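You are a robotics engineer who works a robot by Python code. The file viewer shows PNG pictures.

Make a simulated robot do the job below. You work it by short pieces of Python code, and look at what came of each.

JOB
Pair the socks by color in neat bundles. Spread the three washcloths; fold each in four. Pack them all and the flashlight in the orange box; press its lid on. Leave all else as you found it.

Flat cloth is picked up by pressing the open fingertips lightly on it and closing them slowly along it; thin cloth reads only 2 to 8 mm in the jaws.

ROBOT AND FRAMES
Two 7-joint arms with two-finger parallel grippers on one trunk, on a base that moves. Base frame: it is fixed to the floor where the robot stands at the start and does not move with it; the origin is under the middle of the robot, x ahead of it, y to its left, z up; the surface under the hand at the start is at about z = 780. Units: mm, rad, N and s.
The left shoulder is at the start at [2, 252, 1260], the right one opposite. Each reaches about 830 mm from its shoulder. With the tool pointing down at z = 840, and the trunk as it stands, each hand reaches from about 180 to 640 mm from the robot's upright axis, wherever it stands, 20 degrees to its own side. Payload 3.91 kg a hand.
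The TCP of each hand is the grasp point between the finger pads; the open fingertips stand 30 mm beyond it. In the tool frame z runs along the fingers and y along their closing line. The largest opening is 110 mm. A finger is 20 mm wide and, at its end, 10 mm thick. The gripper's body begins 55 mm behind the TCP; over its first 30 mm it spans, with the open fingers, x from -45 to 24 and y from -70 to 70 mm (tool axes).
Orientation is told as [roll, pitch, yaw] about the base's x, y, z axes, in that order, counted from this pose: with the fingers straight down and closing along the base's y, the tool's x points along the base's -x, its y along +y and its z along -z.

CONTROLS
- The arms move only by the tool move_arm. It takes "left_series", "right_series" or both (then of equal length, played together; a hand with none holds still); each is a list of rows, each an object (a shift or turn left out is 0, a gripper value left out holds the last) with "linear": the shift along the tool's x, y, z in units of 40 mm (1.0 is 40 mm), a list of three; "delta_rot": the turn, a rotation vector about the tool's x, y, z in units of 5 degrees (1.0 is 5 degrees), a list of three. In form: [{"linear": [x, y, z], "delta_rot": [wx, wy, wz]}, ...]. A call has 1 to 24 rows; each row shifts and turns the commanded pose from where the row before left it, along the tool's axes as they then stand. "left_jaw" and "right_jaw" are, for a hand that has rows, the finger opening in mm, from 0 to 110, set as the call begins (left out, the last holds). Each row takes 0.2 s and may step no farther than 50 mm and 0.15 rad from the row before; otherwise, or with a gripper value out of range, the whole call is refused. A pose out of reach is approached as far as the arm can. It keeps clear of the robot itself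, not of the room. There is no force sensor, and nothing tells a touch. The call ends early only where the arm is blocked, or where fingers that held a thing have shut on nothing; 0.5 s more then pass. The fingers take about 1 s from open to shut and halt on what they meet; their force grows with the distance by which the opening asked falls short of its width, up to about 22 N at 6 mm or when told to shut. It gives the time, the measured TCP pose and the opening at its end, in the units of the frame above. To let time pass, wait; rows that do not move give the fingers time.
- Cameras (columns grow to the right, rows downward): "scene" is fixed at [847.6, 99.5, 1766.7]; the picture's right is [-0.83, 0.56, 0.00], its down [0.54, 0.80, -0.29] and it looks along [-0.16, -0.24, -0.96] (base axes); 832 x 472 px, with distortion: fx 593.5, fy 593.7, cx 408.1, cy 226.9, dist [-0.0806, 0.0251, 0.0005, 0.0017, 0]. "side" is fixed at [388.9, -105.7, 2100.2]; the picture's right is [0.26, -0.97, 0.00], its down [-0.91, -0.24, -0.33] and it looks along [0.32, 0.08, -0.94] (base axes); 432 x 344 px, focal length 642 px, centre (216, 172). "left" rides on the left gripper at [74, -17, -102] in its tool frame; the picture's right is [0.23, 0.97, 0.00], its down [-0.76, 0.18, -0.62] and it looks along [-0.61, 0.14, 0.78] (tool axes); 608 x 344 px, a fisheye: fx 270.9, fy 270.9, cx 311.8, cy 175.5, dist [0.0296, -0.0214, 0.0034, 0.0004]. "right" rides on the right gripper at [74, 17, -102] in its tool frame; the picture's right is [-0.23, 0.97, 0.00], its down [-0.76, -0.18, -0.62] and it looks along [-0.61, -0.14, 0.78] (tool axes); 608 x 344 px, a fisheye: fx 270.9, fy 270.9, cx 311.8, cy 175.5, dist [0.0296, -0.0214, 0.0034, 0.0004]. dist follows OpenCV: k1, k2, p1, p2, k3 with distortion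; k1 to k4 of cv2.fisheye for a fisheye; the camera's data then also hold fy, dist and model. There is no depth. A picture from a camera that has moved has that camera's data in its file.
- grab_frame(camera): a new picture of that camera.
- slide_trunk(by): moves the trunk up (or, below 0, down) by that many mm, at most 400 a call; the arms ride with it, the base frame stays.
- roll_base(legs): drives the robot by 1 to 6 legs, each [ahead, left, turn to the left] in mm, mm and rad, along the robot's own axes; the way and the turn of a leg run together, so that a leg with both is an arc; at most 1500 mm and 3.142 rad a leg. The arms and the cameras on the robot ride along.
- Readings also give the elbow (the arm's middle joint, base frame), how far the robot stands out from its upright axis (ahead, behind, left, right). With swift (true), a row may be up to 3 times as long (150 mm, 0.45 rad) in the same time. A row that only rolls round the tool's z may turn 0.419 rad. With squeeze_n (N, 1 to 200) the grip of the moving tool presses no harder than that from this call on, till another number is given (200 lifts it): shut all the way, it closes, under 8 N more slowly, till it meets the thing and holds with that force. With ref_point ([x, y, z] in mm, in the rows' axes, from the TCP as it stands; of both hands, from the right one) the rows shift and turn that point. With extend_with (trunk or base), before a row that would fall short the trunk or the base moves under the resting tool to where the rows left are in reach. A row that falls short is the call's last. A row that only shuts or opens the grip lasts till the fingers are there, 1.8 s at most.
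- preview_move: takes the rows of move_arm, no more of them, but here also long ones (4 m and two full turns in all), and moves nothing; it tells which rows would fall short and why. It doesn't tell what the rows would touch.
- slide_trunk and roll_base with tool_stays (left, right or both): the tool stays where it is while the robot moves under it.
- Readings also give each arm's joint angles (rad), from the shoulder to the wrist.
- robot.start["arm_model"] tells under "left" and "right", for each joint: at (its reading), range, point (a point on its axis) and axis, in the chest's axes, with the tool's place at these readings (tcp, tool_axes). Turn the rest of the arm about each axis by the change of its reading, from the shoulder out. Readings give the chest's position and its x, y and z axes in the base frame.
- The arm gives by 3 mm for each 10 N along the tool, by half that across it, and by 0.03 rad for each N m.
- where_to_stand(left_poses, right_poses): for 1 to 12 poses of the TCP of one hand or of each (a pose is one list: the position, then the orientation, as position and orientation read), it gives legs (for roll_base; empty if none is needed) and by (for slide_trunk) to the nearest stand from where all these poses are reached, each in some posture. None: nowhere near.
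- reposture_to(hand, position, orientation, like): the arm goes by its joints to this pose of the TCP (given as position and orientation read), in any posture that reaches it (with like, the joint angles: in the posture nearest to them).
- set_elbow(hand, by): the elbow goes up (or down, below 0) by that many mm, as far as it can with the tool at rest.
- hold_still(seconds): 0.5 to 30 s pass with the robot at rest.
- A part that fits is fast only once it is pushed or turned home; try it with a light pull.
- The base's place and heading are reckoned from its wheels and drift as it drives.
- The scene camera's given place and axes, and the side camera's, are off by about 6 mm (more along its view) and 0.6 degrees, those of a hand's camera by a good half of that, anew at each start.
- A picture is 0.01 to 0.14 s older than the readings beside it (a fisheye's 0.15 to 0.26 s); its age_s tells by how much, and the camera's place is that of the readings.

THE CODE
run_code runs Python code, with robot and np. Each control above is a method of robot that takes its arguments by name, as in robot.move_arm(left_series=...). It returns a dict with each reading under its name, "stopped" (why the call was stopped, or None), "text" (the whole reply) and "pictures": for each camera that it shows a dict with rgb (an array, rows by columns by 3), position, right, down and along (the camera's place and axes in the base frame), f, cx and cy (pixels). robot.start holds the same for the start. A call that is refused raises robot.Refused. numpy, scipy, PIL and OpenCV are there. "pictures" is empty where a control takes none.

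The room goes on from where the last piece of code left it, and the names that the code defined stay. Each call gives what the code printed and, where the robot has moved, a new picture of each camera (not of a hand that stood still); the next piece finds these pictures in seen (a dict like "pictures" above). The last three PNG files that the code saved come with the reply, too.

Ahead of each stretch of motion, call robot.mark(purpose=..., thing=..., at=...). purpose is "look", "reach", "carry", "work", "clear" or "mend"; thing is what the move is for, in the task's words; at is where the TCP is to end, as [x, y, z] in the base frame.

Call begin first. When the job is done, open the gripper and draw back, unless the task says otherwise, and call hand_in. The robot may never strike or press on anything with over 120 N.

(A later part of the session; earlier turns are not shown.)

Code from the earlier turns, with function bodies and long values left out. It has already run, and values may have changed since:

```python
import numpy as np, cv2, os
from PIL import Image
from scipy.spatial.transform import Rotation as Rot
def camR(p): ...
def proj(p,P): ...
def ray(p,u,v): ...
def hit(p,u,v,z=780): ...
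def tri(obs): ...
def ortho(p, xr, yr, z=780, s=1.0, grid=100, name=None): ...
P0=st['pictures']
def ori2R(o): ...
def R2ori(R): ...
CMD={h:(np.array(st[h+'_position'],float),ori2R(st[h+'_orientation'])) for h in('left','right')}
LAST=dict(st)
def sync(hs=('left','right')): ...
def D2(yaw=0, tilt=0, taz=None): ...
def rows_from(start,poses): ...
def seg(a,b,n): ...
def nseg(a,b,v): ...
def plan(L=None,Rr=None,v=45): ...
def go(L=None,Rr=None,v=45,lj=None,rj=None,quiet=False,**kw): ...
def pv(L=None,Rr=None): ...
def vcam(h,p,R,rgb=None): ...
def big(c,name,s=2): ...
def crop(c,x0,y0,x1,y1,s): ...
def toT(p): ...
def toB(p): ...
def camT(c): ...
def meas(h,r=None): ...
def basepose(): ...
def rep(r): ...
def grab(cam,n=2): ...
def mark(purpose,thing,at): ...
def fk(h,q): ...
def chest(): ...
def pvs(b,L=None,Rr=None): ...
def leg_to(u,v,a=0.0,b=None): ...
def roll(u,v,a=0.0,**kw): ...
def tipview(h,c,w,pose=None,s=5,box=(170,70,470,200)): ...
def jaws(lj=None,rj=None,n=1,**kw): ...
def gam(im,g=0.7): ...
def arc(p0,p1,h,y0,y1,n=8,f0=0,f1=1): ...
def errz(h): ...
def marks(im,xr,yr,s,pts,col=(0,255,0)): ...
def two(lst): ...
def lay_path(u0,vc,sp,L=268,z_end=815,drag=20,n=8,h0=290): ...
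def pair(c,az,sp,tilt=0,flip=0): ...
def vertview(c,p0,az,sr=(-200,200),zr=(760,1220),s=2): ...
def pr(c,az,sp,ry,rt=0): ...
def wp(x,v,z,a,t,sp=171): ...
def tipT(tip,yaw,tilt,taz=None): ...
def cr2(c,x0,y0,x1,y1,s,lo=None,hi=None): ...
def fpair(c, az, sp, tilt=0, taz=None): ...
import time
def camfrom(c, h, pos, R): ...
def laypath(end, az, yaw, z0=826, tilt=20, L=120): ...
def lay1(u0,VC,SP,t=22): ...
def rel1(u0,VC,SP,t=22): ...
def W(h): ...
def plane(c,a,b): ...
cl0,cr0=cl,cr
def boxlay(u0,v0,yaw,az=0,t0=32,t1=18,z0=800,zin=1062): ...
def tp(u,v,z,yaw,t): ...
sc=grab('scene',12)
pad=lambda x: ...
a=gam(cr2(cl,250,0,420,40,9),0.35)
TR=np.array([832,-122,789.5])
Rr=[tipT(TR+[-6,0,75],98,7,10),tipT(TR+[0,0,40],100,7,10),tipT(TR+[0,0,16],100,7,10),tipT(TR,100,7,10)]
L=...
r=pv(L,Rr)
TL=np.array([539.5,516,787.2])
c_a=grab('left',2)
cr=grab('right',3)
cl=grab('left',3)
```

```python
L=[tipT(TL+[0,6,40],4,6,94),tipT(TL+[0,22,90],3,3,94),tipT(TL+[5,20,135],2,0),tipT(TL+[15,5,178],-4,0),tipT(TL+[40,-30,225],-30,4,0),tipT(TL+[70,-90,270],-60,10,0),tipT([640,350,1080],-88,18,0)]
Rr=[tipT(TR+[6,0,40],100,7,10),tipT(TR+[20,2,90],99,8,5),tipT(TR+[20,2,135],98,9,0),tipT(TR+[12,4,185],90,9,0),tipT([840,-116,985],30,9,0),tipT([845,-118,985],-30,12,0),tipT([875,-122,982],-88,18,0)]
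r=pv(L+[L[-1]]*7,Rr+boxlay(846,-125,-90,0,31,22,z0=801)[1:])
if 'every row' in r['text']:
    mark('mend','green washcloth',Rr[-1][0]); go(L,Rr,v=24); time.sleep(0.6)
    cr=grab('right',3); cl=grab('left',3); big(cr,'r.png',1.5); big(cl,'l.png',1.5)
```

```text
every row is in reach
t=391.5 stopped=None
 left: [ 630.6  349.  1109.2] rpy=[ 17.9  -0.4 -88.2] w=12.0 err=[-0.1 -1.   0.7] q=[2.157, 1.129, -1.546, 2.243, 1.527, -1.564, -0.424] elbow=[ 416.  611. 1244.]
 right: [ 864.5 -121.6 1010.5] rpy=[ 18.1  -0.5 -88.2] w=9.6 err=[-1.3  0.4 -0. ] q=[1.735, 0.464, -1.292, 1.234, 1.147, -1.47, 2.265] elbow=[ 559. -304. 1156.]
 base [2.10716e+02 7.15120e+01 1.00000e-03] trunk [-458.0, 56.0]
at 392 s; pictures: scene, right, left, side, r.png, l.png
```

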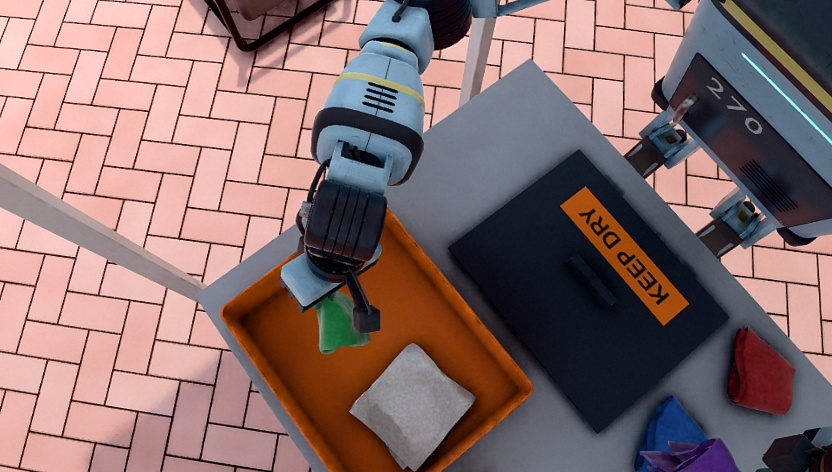

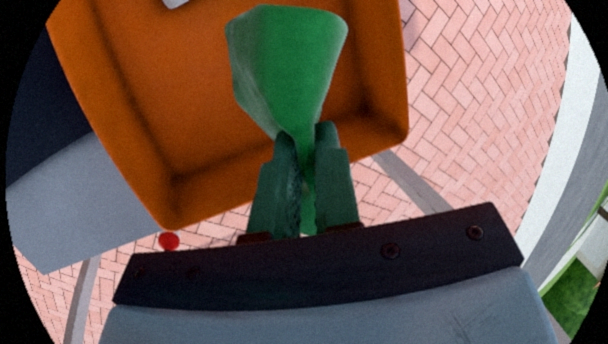

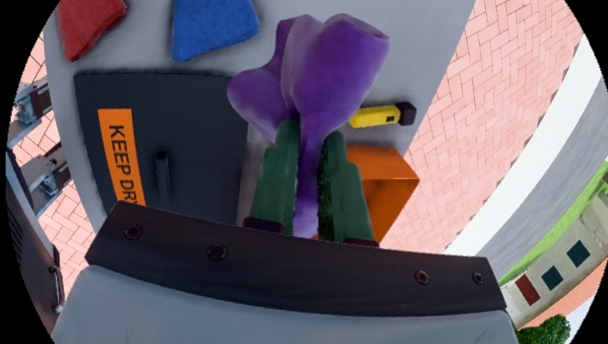

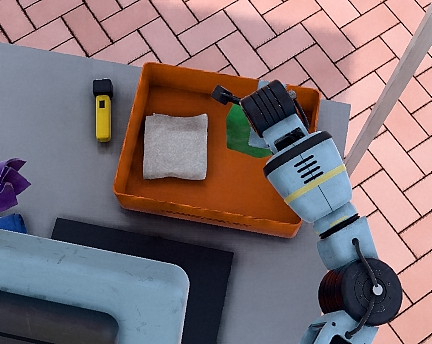

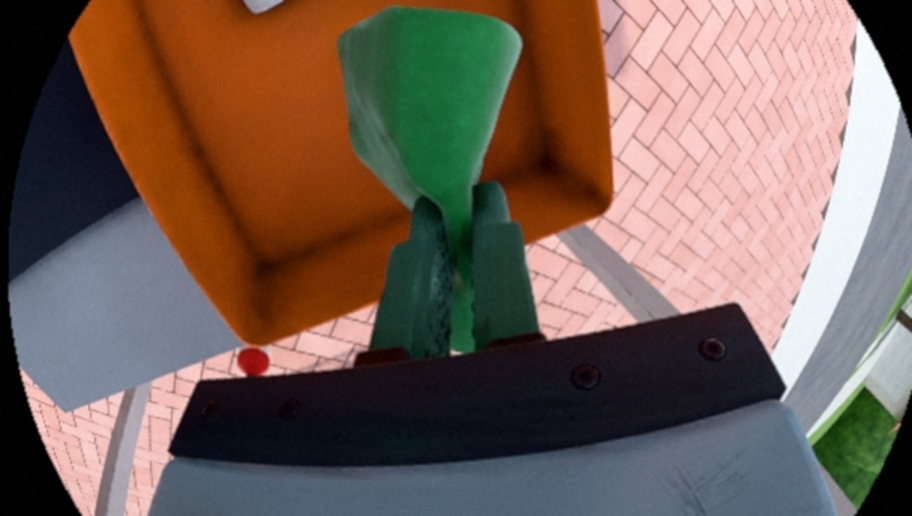

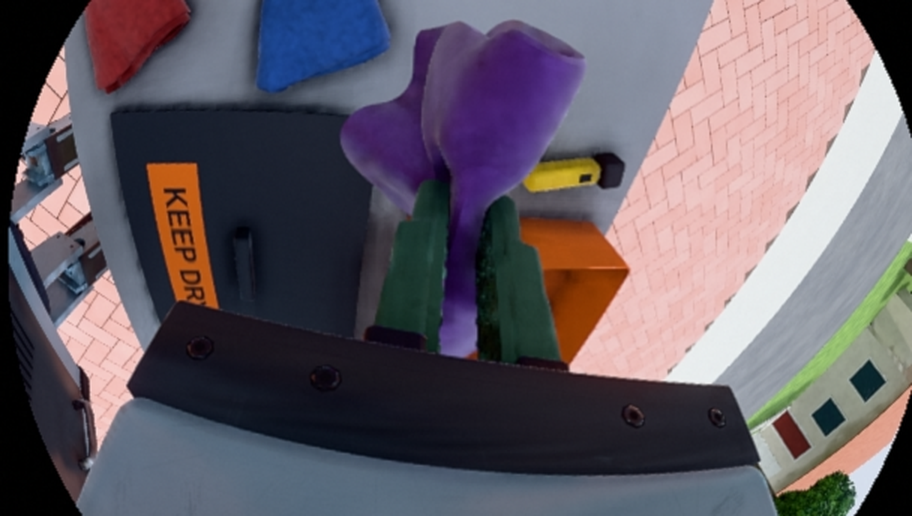

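```python
R1=boxlay(852,-128,-90,0,31,22,z0=801)[1:]
mark('mend','green washcloth',R1[-1][0])
r=go(None,R1,v=[32,24,22,22,22,22,20],quiet=True)
c_a=grab('right',2); big(c_a,'l.png',1.2)
if not r['stopped']:
    Rr=[tp(850,-128,802,-90,21),tp(843,-128,804,-90,19),tp(833,-128,807,-90,15),tp(824,-128,811,-90,11),tp(819,-128,820,-90,9),tp(815,-126,870,-90,8),tp(812,-112,935,-90,8)]
    mark('clear','green washcloth',Rr[-1][0]); go(None,Rr,v=40,rj=36)
cr=grab('right',8); sc=grab('scene',8)
big(cr,'r.png',2); b=gam(ortho(cr,(760,1020),(-240,-10),798,3,20),0.7); Image.fromarray(b).save('o.png')
```

```text
t=398.2 stopped=None
 left: [ 630.4  349.2 1108.8] rpy=[ 17.9  -0.5 -88.2] w=12.0 err=[-0.3 -0.8  0.3] q=[2.157, 1.129, -1.546, 2.243, 1.527, -1.564, -0.424] elbow=[ 416.  611. 1244.]
 right: [ 805.8 -112.6  964.8] rpy=[  8.1  -0.1 -90.3] w=35.5 err=[-2.  -0.6  0.1] q=[1.642, 0.503, -1.285, 1.368, 1.206, -1.578, 2.388] elbow=[ 549. -316. 1129.]
 base [2.10716e+02 7.15120e+01 1.00000e-03] trunk [-458.0, 56.0]
at 399 s; pictures: scene, right, side, l.png, r.png, o.png
```

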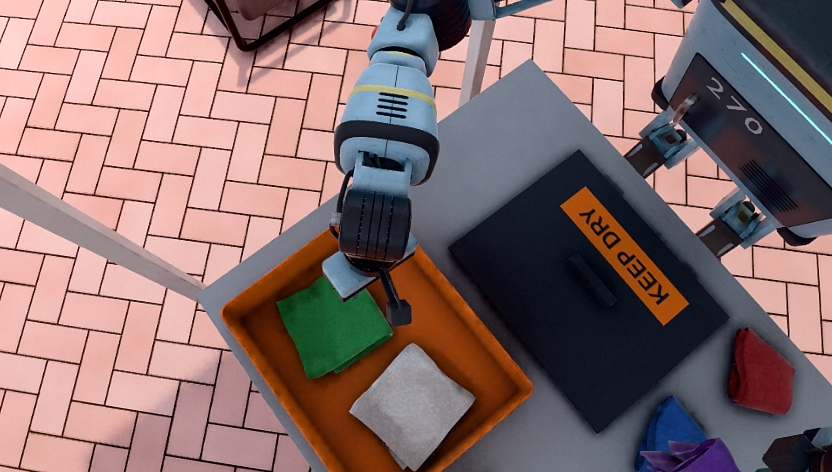

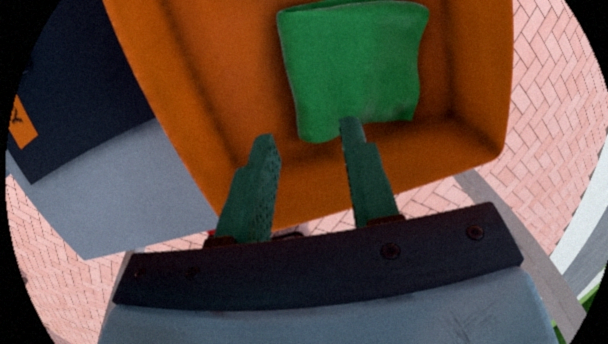

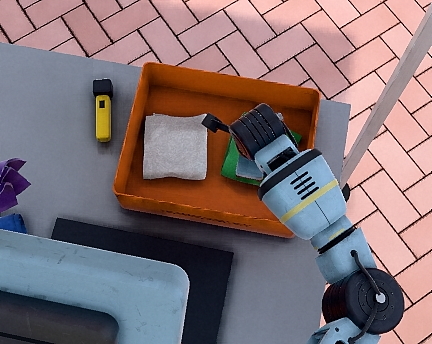

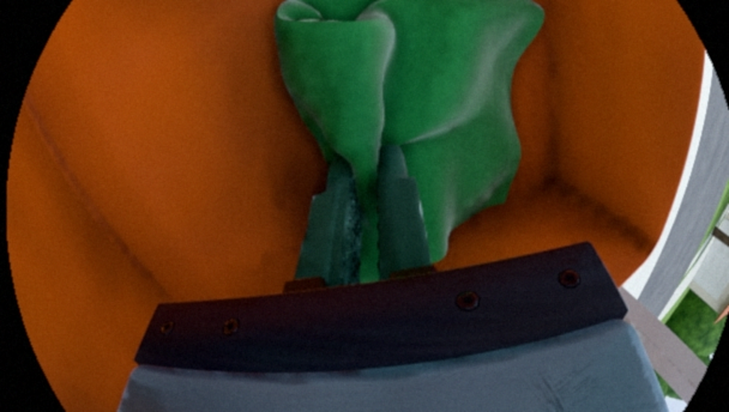

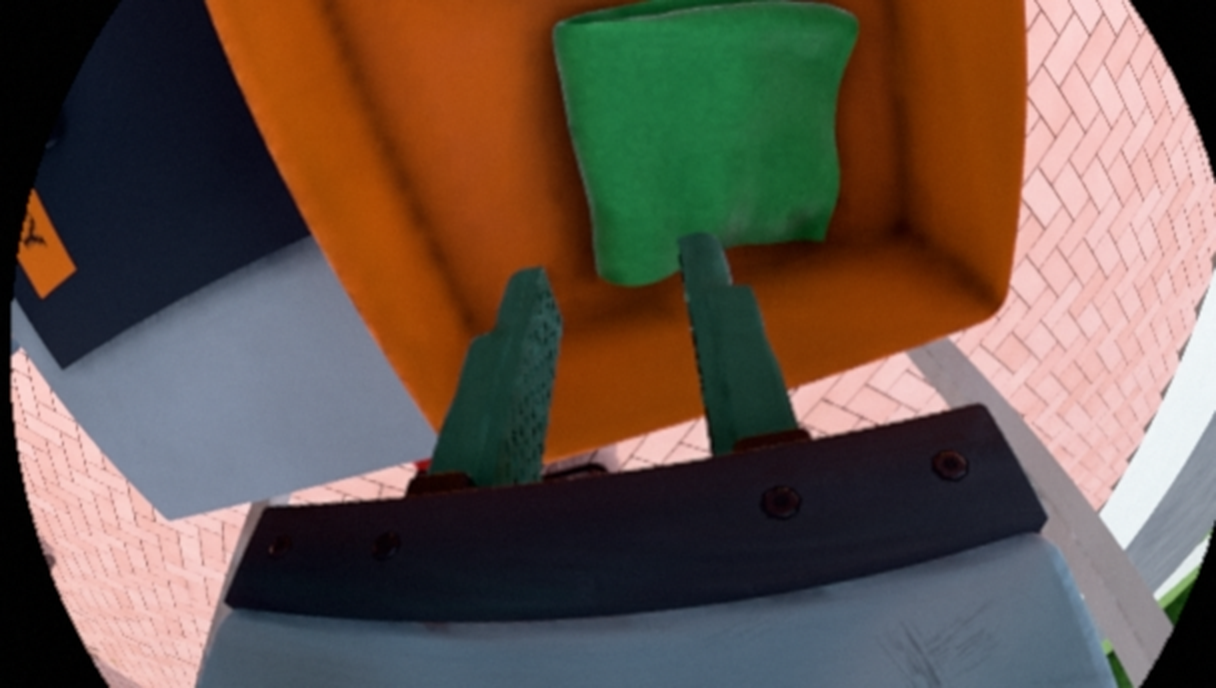

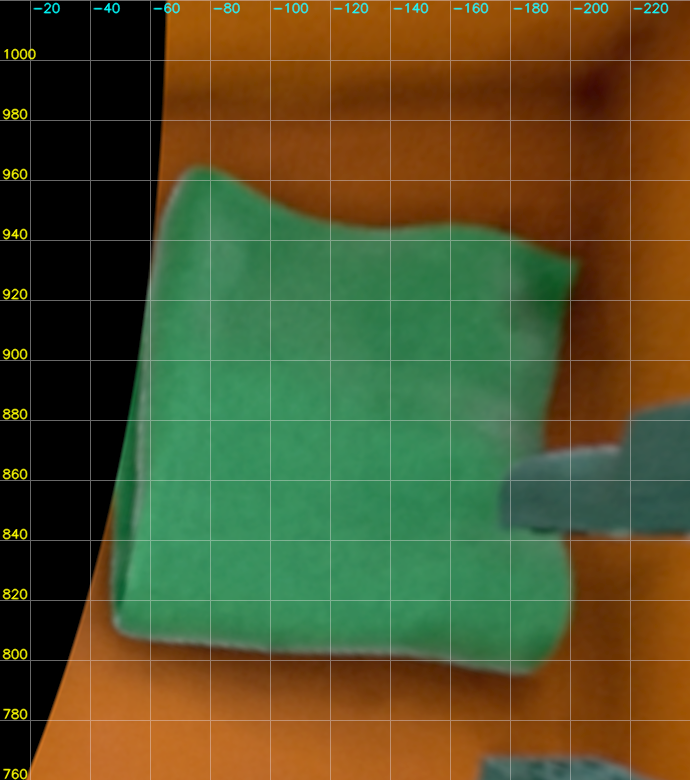

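```python
sc=grab('scene',12); sd=grab('side',12); cr=grab('right',12)
b=gam(cr2(sc,262,262,402,392,6),0.6); a=gam(cr2(cr,330,60,460,160,7.8),0.55)
Image.fromarray(np.hstack([b,a[:780]])).save('o.png')
b=gam(cr2(sc,620,400,760,472,8),0.6); a=gam(cr2(sd,0,150,50,222,8),0.6)
Image.fromarray(np.hstack([b,a])).save('l.png')
```

```text
at 399 s; pictures: o.png, l.png
```

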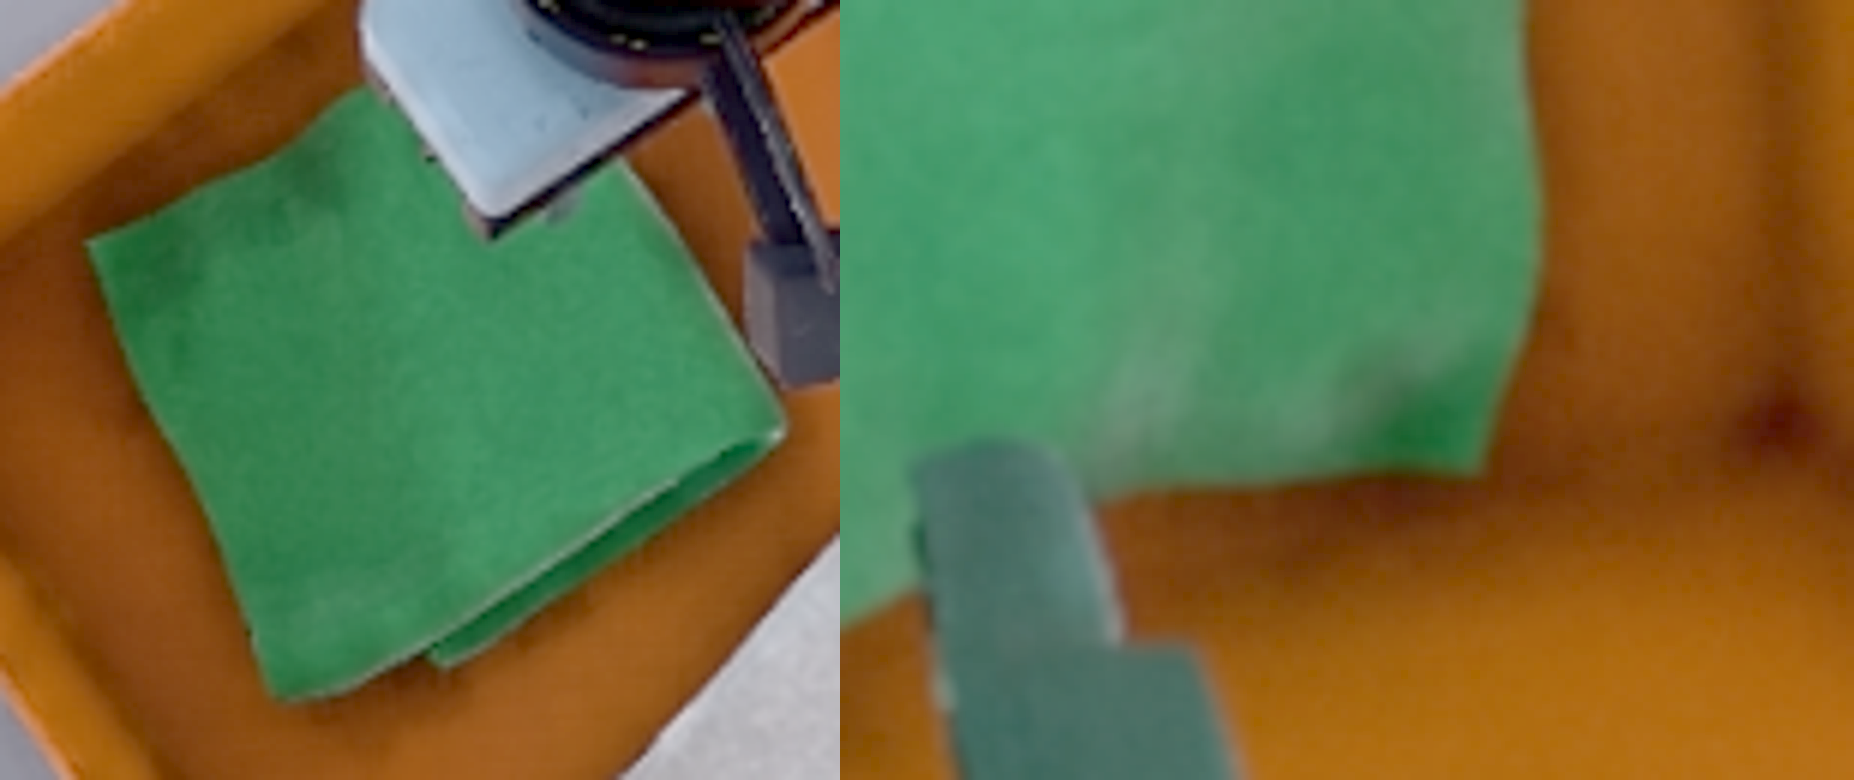

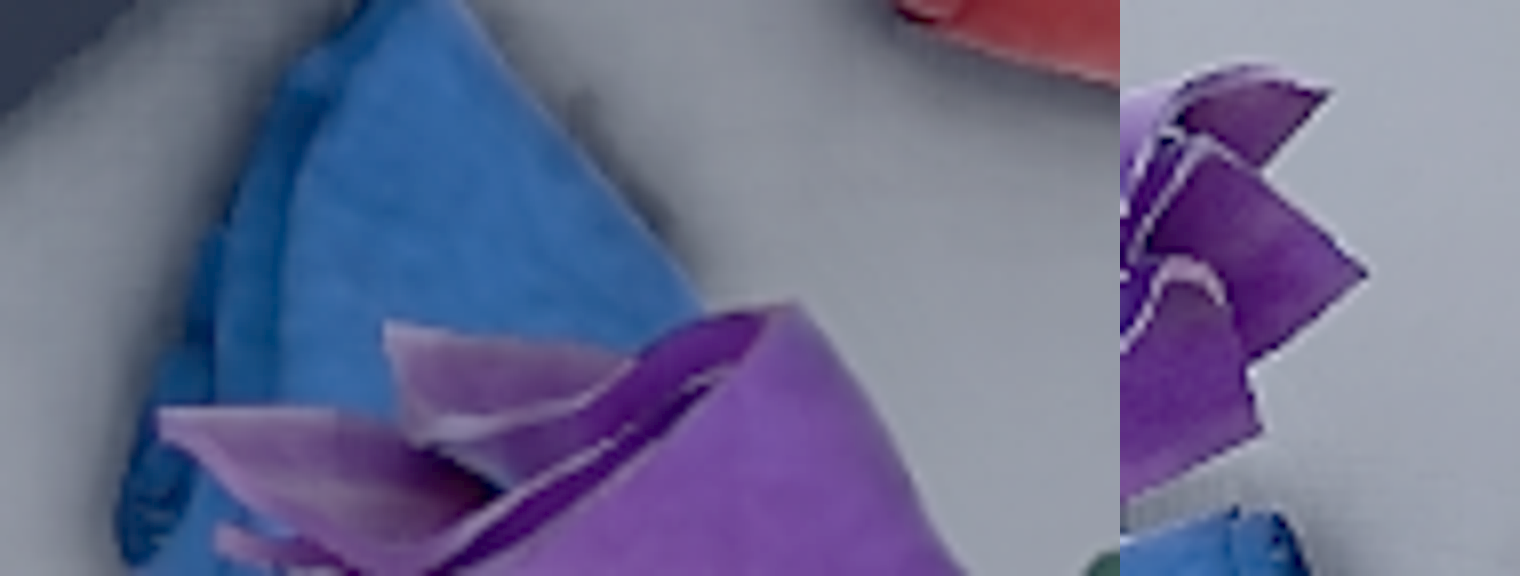

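```python
S=[(620+385/8,400+325/8),(620+160/8,400+412/8),(620+218/8,400+535/8)]; D=[(213/8,150+90/8),(248/8,150+272/8),(143/8,150+432/8)]
for i,s in enumerate(S):
    for j,d in enumerate(D):
        X,e=tri([(sc,*s),(sd,*d)])
        if e[0]<9: print(i,j,X,e)
print('tips',CMD['left'][0]+30*CMD['left'][1][:,2])
print('green top-left',hit(sc,262+278/6,262+697/6,800).round(0),'bottom-left',hit(sc,262+442/6,262+668/6,789).round(0),'top-right',hit(sc,262+88/6,262+242/6,803).round(0),'fold-left',hit(sc,262+785/6,262+430/6,802).round(0))
```

```text
0 0 [ 666.9  239.7 1142.1] [1.8, 1.8]
0 1 [ 648.7  252.6 1076.5] [8.6, 8.6]
0 2 [ 626.4  281.9 1006.5] [1.0, 1.0]
1 0 [ 682.4  251.6 1091.1] [5.4, 5.4]
1 1 [ 664.8  267.1 1014.6] [1.0, 1.0]
1 2 [643.1 299.  935.8] [7.9, 7.9]
2 0 [ 685.6  264.3 1078.8] [2.2, 2.2]
2 2 [646.3 315.7 917.3] [1.5, 1.5]
tips [ 640.  350. 1080.]
green top-left [956. -74. 800.] bottom-left [918. -55. 789.] top-right [ 928. -205.  803.] fold-left [807. -50. 802.]
at 399 s; pictures: none, as the robot has not moved
```

```python
u0,v0,z0=826,57,824
P=[(90,1085,29),(120,1015,35),(122,968,35),(104,940,33),(80,910,30),(52,880,26),(24,850,22),(0,z0,18)]
L=[tipT([700,260,1095],-90,20,0),tipT([800,130,1100],-90,24,0)]+[tipT([u0+a,v0,z],-90,t,0) for a,z,t in P]
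Rp=(np.array([590,-40,950.]),D2(0))
Rr=[(np.array([730,-100,975.]),D2(-55,5,0)),Rp]+[Rp]*len(P)
r=pv(L,Rr)
if 'every row' in r['text']:
    mark('carry','purple washcloth',L[-1][0])
    go(L[:2],Rr[:2],v=38,quiet=True); print(LAST['right_elbow'],LAST['stands out'])
    sc=grab('scene',2); sd=grab('side',2)
```

```text
every row is in reach
[551.0, -312.0, 1123.9] [610.0, 280.0, 390.0, 480.0]
at 402 s; pictures: scene, right, left, side
```

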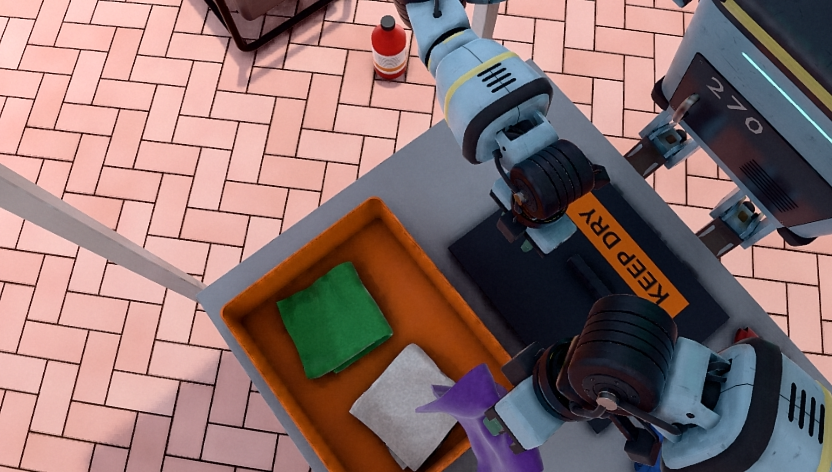

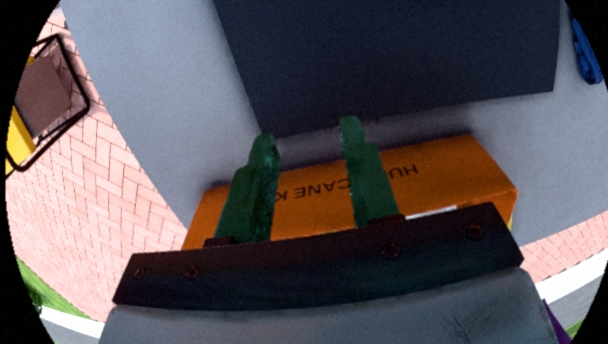

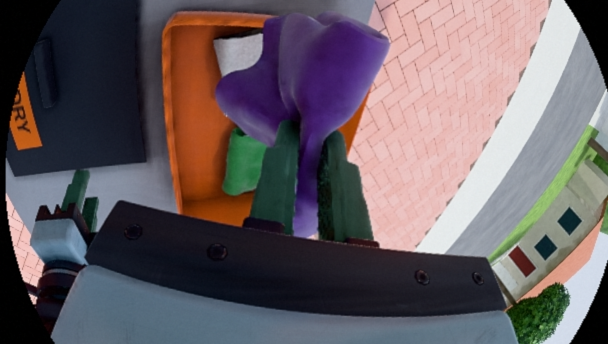

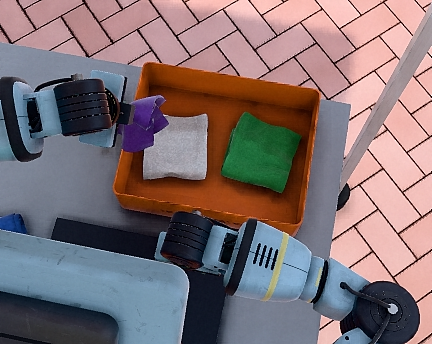

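```python
r=go(L[2:],None,v=[38,30,24,22,22,22,22,20])
c_a=grab('left',2); big(c_a,'l.png',1.3)
```

```text
t=408.2 stopped=None
 left: [816.3  57.  853.4] rpy=[ 18.2   0.  -90.2] w=12.0 err=[-0.5 -0.   0.9] q=[1.674, -0.009, -1.751, 0.963, 1.182, -1.136, -0.463] elbow=[ 575.  291. 1120.]
 right: [588.4 -40.6 950.8] rpy=[-0.1  0.  -0.1] w=35.5 err=[-1.6 -0.6  0.8] q=[1.623, 0.597, -1.457, 2.103, 1.346, -1.649, 1.484] elbow=[ 532. -344. 1124.]
 base [2.10716e+02 7.15120e+01 1.00000e-03] trunk [-458.0, 56.0]
at 408 s; pictures: scene, left, side, l.png
```

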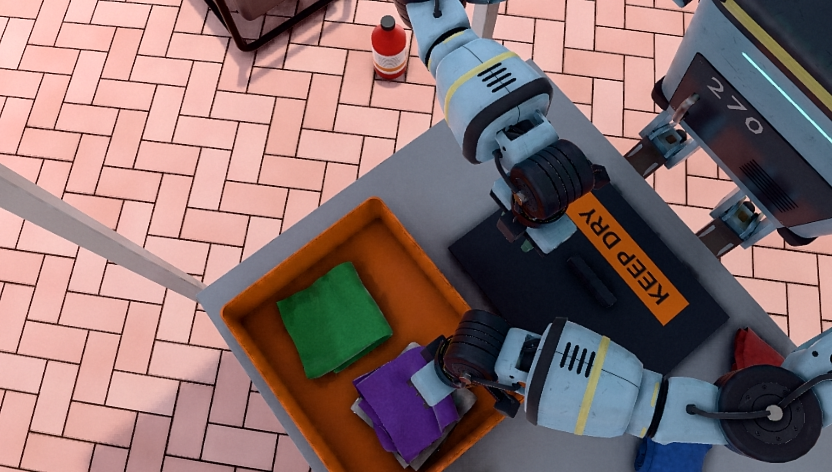

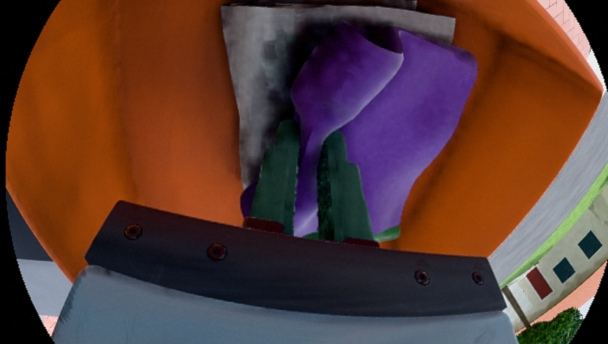

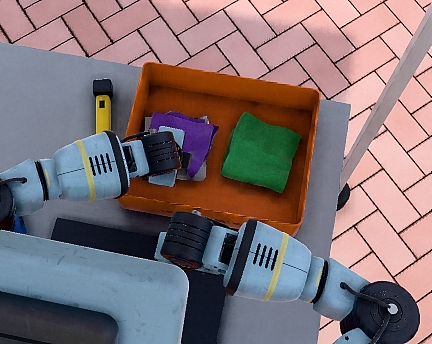

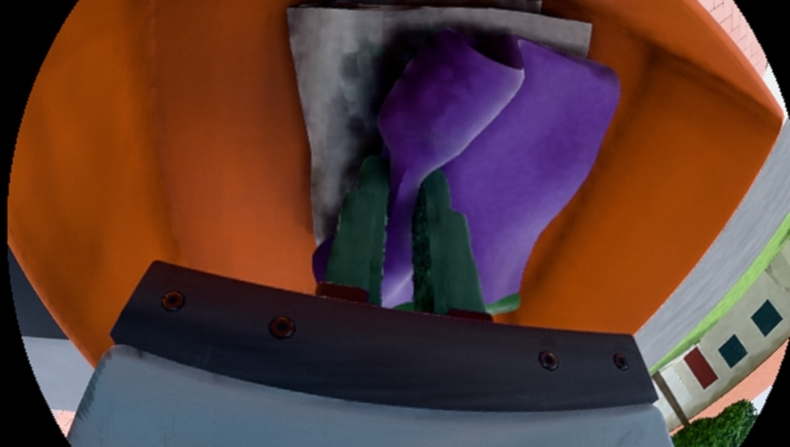

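```python
L=[tp(825,57,825,-90,17),tp(820,57,827,-90,15),tp(813,57,830,-90,12),tp(806,57,835,-90,9),tp(802,57,846,-90,8),tp(802,58,890,-90,9),tp(800,66,945,-90,13)]
r=pv(L)
if 'every row' in r['text']:
    mark('clear','purple washcloth',L[-1][0]); go(L,None,v=40,lj=32)
    cl=grab('left',8); sc=grab('scene',8)
    a=gam(ortho(cl,(740,1020),(-60,170),815,3,20),0.7); b=gam(cr2(sc,335,332,475,472,6),0.65)
    Image.fromarray(np.hstack([a,b])).save('o.png'); big(cl,'l.png')
```

```text
every row is in reach
t=410.7 stopped=None
 left: [793.1  65.3 975.1] rpy=[ 13.    0.2 -90.1] w=32.2 err=[-0.1 -0.7  0.9] q=[1.887, 0.094, -1.667, 1.199, 1.377, -1.375, -0.436] elbow=[ 587.  324. 1190.]
 right: [588.6 -40.8 950.5] rpy=[-0.1  0.  -0.1] w=35.5 err=[-1.4 -0.8  0.5] q=[1.627, 0.597, -1.456, 2.105, 1.347, -1.651, 1.485] elbow=[ 533. -344. 1123.]
 base [2.1071e+02 7.1412e+01 1.0000e-03] trunk [-458.0, 56.0]
at 411 s; pictures: scene, left, side, o.png, l.png
```

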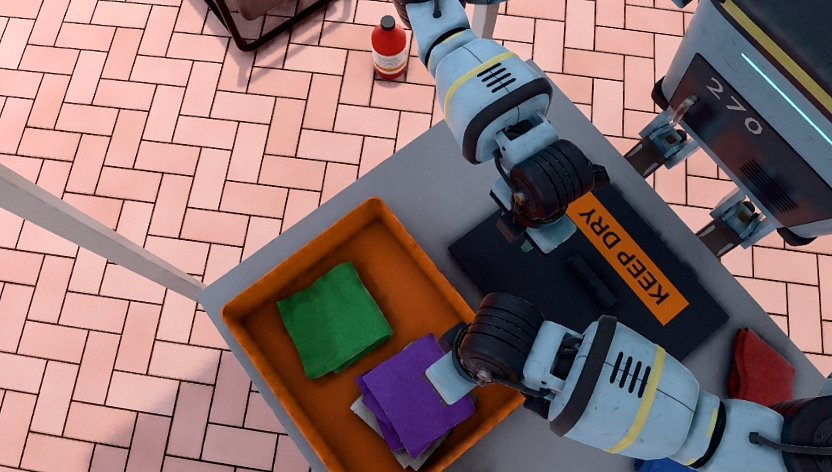

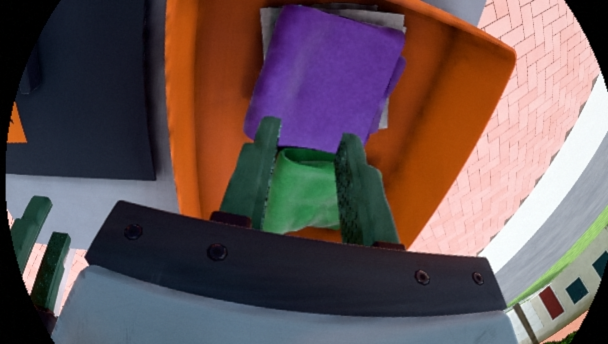

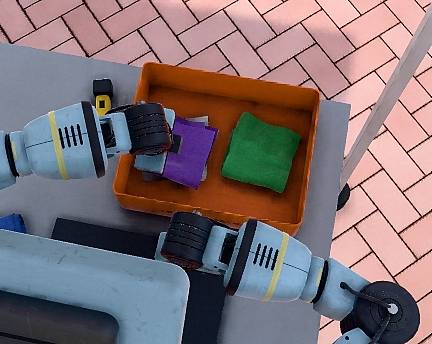

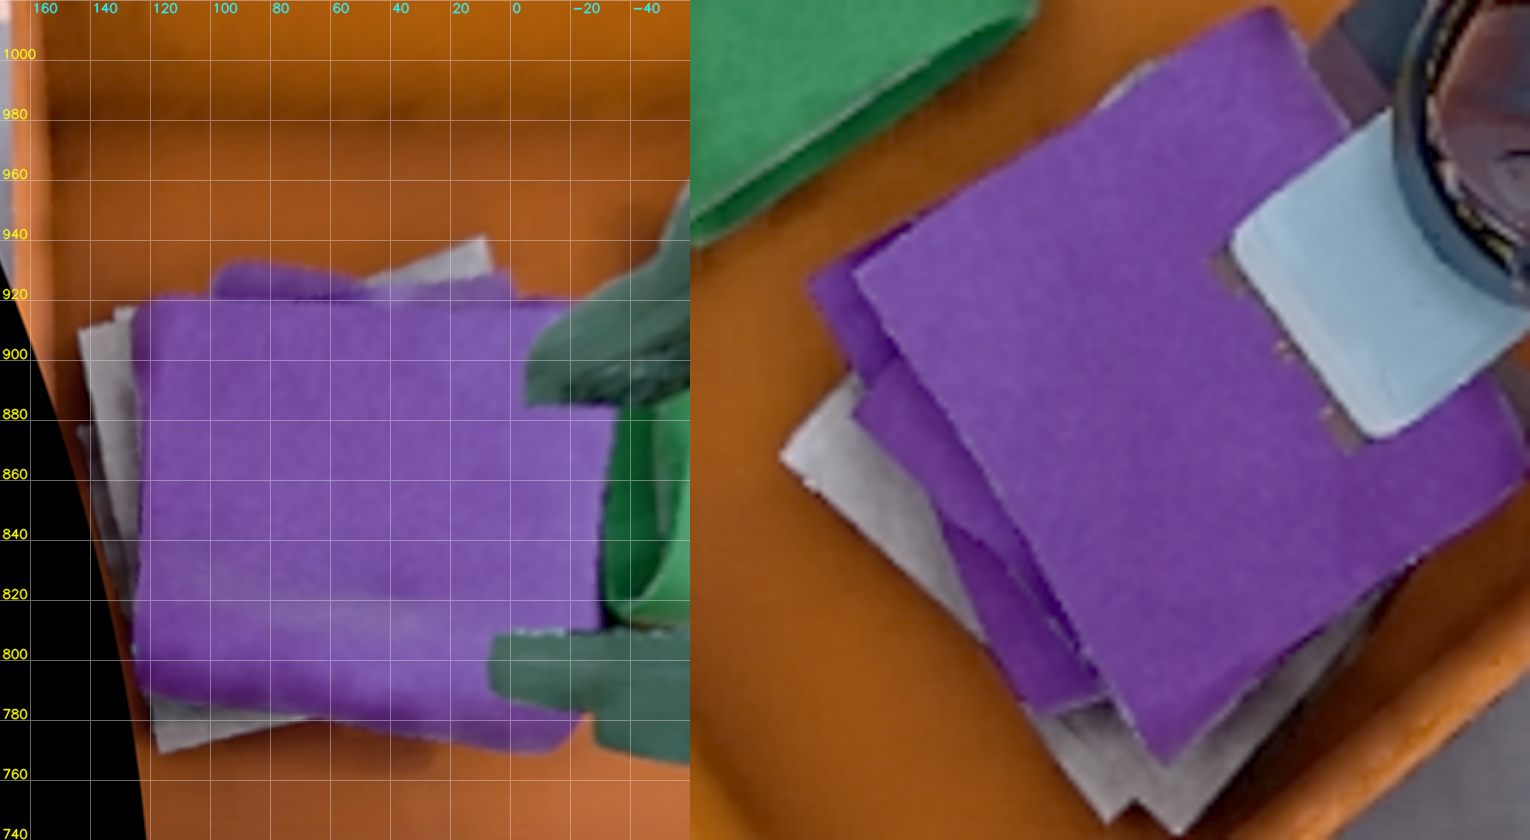

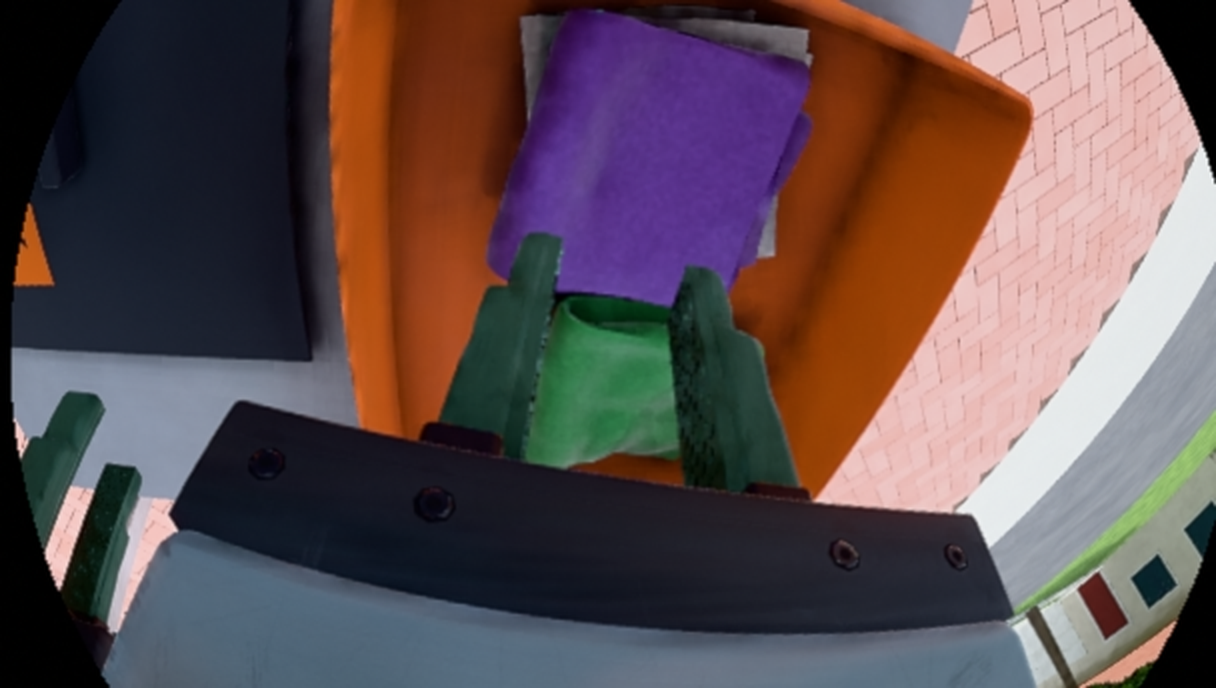

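```python
sd=grab('side',6)
for z in (795,805,815):
    print(z,'side tail',hit(P0['side'],103.7,140.5,z).round(0), toT(hit(P0['side'],103.7,140.5,z)).round(0),'head',toT(hit(P0['side'],102.7,79.5,z)).round(0),'L head',hit(cl0,433,36,z).round(0),'switch',hit(cl0,407,36.5,z).round(0),toT(hit(P0['side'],102,104,z)).round(0))
a=gam(ortho(cl0,(800,1040),(180,340),812,4,20),0.8); b=ortho(camT(P0['side']),(800,1040),(180,340),812,4,20)
Image.fromarray(np.hstack([a,b])).save('o.png')
```

```text
795 side tail [836. 267. 795.] [850. 219. 795.] head [994. 259. 795.] L head [1007.  255.  795.] switch [944. 236. 795.] [935. 245. 795.]
805 side tail [833. 264. 805.] [847. 216. 805.] head [989. 257. 805.] L head [997. 255. 805.] switch [936. 237. 805.] [930. 242. 805.]
815 side tail [829. 261. 815.] [843. 214. 815.] head [985. 254. 815.] L head [987. 255. 815.] switch [927. 238. 815.] [926. 240. 815.]
at 411 s; pictures: o.png
```

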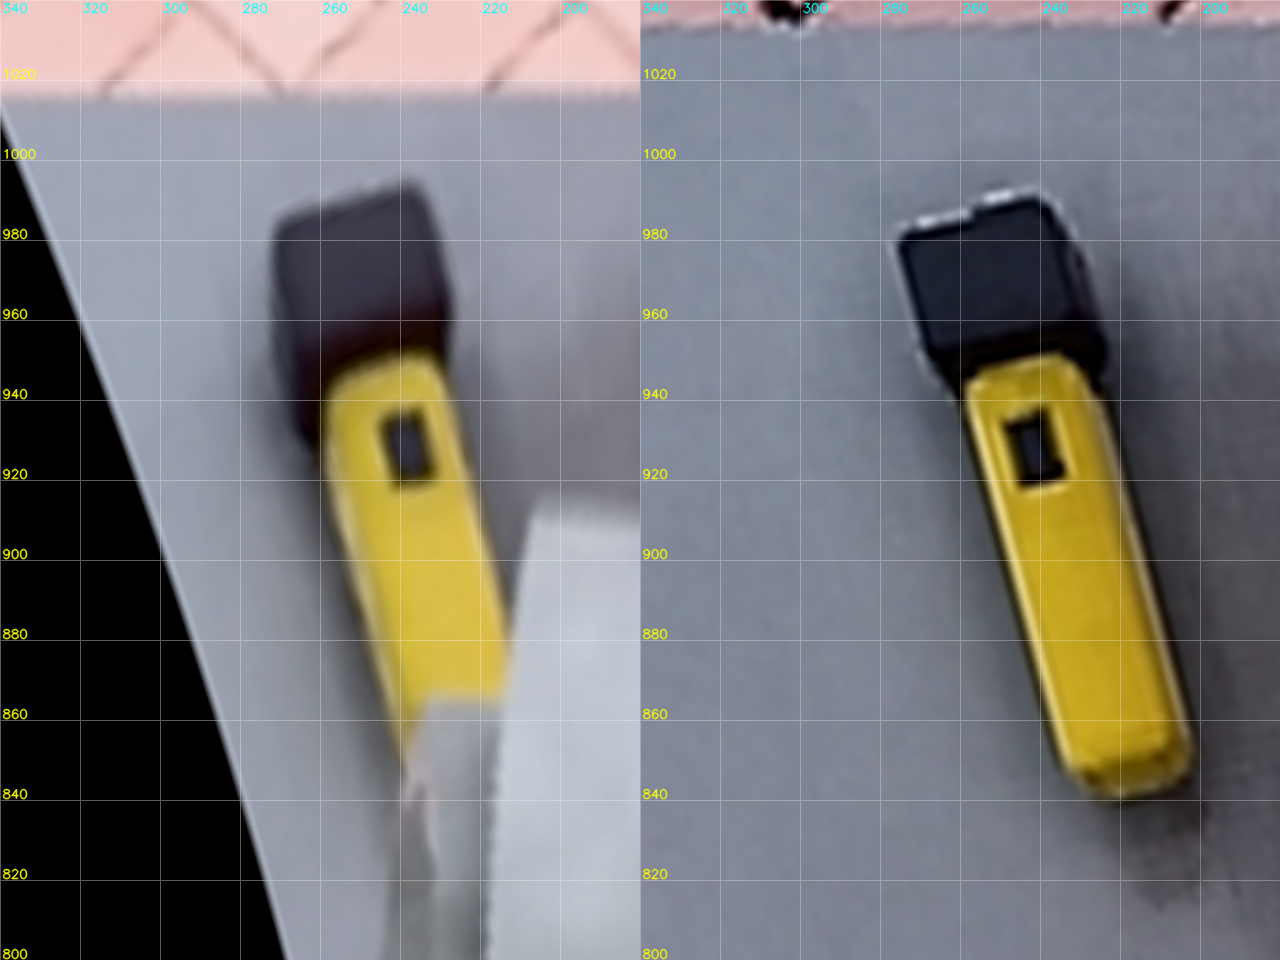

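```python
BOX=dict(u0=706,u1=998,v0=-222,v1=150,t=5,z=901)
def handpts(h,w=50):
    P=[]
    for x in np.linspace(-45,24,8):
        for y in np.linspace(-70,70,15):
            for z in (-55,-70,-85,-100,-115): P.append((x,y,z))
    cy=-17 if h=='left' else 17
    for x in (56,74,92):
        for y in (-18,0,18):
            for z in (-84,-102,-120): P.append((x,cy+y,z))
    for s in (-1,1):
        for x in (-10,10):
            for z,t in ((30,10),(10,11),(0,17),(-30,20),(-55,24)): P.append((x,s*(w/2+t),z))
    return np.array(P,float)
def clear(h,pose,w=50):
    p,R=pose; Q=handpts(h,w)@R.T+p; B=BOX; d=1e9
    for lo,hi in (((B['u0'],B['v0'],780),(B['u0']+B['t'],B['v1'],B['z'])),((B['u1']-B['t'],B['v0'],780),(B['u1'],B['v1'],B['z'])),((B['u0'],B['v0'],780),(B['u1'],B['v0']+B['t'],B['z'])),((B['u0'],B['v1']-B['t'],780),(B['u1'],B['v1'],B['z']))):
        e=np.maximum(np.maximum(np.array(lo)-Q,Q-np.array(hi)),0); d=min(d,np.linalg.norm(e,axis=1).min())
    return round(float(d),1)
def FT(tip,yaw,fwd,lat):
    # tilt of the fingers: fwd degrees along the yaw direction, lat degrees to its right
    R=D2(yaw,fwd); a=np.radians(yaw); R=Rot.from_rotvec(np.array([np.cos(a),np.sin(a),0])*np.radians(-lat)).as_matrix()@R
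    return (np.array(tip,float)-30*R[:,2],R)
print(FT([0,0,0],0,0,15)[1][:,2])
for fwd,lat in ((15,0),(15,8),(15,14),(20,14),(12,16)):
    g=FT([908,233,792],15,fwd,lat); pl=FT([751,70,797],-90,fwd,lat)
    print(fwd,lat,'clear grasp',clear('left',g,56),'place',clear('left',pl,40),end=' ')
    pv([FT([860,225,930],15,fwd,lat),FT([900,235,850],15,fwd,lat),g,FT([890,230,950],15,fwd,lat),FT([755,70,950],-90,fwd,lat),pl])
```

```text
[ 0.         -0.25881905 -0.96592583]
15 0 clear grasp 1.7 place 0.0 every row is in reach
15 8 clear grasp 14.6 place 1.0 every row is in reach
15 14 clear grasp 23.4 place 0.1 every row is in reach
20 14 clear grasp 20.8 place 0.0 every row is in reach
12 16 clear grasp 28.2 place 0.0 every row is in reach
at 411 s; pictures: scene, side
```

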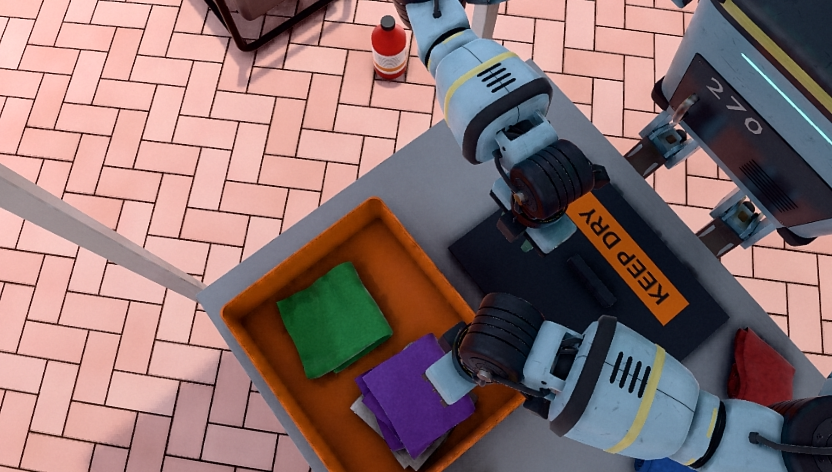

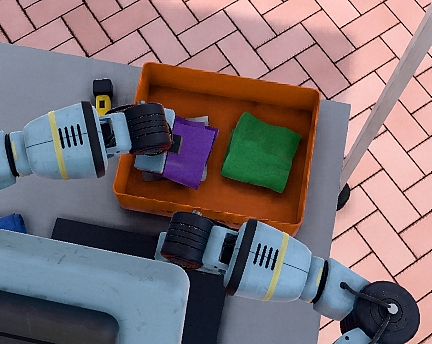

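```python
for v in (30,0,-60,-110):
  for u in (750,758):
    print(v,u,[(lat,clear('left',FT([u,v,798],-90,14,lat),40)) for lat in (12,16,20,24,28)])
for v,fwd in ((0,14),(-60,14),(-60,22),(-100,22),(-100,30)):
    print(v,fwd,end=' '); pv([FT([762,v,950],-90,fwd,20),FT([755,v,798],-90,fwd,20)])
print('sock lay along v')
for v0,t0 in ((-60,35),(-40,35),(-20,35)):
    W_=[tipT([760,v0-95,1000],0,t0,-90),tipT([758,v0-100,900],0,t0,-90),tipT([757,v0-50,850],0,t0-5,-90),tipT([757,v0,800],0,20,-90)]
    print(v0,[clear('left',w,30) for w in W_],end=' '); pv(W_)
```

```text
30 750 [(12, 0.0), (16, 0.0), (20, 0.0), (24, 0.0), (28, 0.0)]
30 758 [(12, 0.0), (16, 0.0), (20, 0.0), (24, 0.0), (28, 0.0)]
0 750 [(12, 0.0), (16, 0.0), (20, 0.0), (24, 6.2), (28, 11.4)]
0 758 [(12, 0.0), (16, 0.8), (20, 7.4), (24, 14.2), (28, 19.4)]
-60 750 [(12, 0.0), (16, 0.0), (20, 0.0), (24, 6.2), (28, 11.4)]
-60 758 [(12, 0.0), (16, 0.8), (20, 7.4), (24, 14.2), (28, 19.4)]
-110 750 [(12, 0.0), (16, 0.0), (20, 0.0), (24, 6.2), (28, 11.4)]
-110 758 [(12, 0.0), (16, 0.8), (20, 7.4), (24, 14.2), (28, 19.4)]
0 14 left hand would fall short: row 2 (row 2: the arm would meet the robot's body; short by 152.0 mm and 0.017 rad; the last pose is in reach with the trunk moved by -50.0 mm; with extend_with the robot looks for a place from which the rows are in reach)
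-60 14 left hand would fall short: row 1, 2 (row 1: the arm would meet the robot's body; short by 38.0 mm and 0.192 rad; the last pose is in reach with the trunk moved by -200.0 mm; with extend_with the robot looks for a place from which the rows are in reach)
-60 22 left hand would fall short: row 1, 2 (row 1: the arm is stretched; short by 20.0 mm and 0.122 rad; the last pose is in reach with the trunk moved by -100.0 mm; with extend_with the robot looks for a place from which the rows are in reach)
-100 22 left hand would fall short: row 1, 2 (row 1: the arm is stretched; short by 52.0 mm and 0.227 rad; no clear posture reaches the last pose from here; it does with the base 0.0 mm ahead and -100.0 to the left and the trunk moved by -150.0; with extend_with the robot looks for a place from which the rows are in reach)
-100 30 left hand would fall short: row 1, 2 (row 1: the arm would meet the robot's body; short by 31.0 mm and 0.157 rad; the last pose is in reach with the trunk moved by -100.0 mm; with extend_with the robot looks for a place from which the rows are in reach)
sock lay along v
-60 [93.2, 36.6, 22.0, 7.6] left hand would fall short: row 2 (row 2: the arm would meet the robot's body; short by 11.0 mm and 0.0 rad; another posture of the arm reaches the last pose; with extend_with the robot looks for a place from which the rows are in reach)
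-40 [93.2, 36.6, 22.0, 7.6] every row is in reach
-20 [93.2, 36.6, 22.0, 7.6] every row is in reach
at 411 s; pictures: scene, side
```

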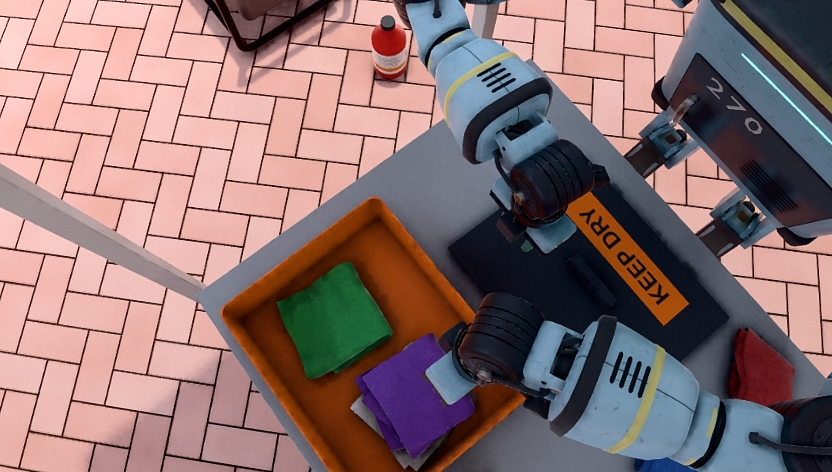

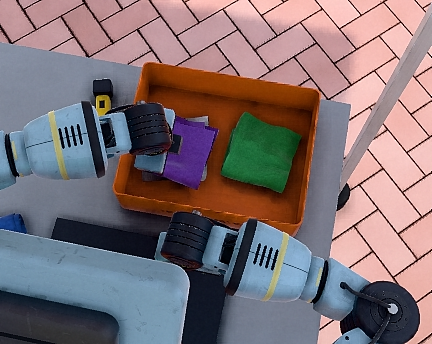

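```python
g=FT([905,232,794],15,15,12); ax=g[1][:,2]
Wg=[FT([835,170,955],-35,14,6),(g[0]-ax*75,g[1])]
print([clear('left',w,54) for w in Wg+[g]])
r=pv(Wg+[g])
if 'every row' in r['text']:
    mark('reach','flashlight',g[0]); go(Wg,None,v=42,lj=54)
    cl=grab('left',4); big(cl,'l.png'); ortho(cl,(820,1020),(150,320),812,4,20,'o.png')
```

```text
[55.5, 50.7, 19.4]
every row is in reach
t=414.2 stopped=None
 left: [872.6 244.3 894. ] rpy=[-12.2 -14.8  18.2] w=54.0 err=[-0.7 -1.1  0.8] q=[1.662, 0.422, -1.527, 1.079, 1.297, -1.096, 0.988] elbow=[ 558.  432. 1126.]
 right: [588.4 -40.8 950.8] rpy=[-0.1  0.  -0.1] w=35.5 err=[-1.6 -0.8  0.8] q=[1.625, 0.597, -1.457, 2.103, 1.346, -1.649, 1.484] elbow=[ 532. -344. 1124.]
 base [2.10716e+02 7.15120e+01 1.00000e-03] trunk [-458.0, 56.0]
at 414 s; pictures: scene, left, side, l.png, o.png
```

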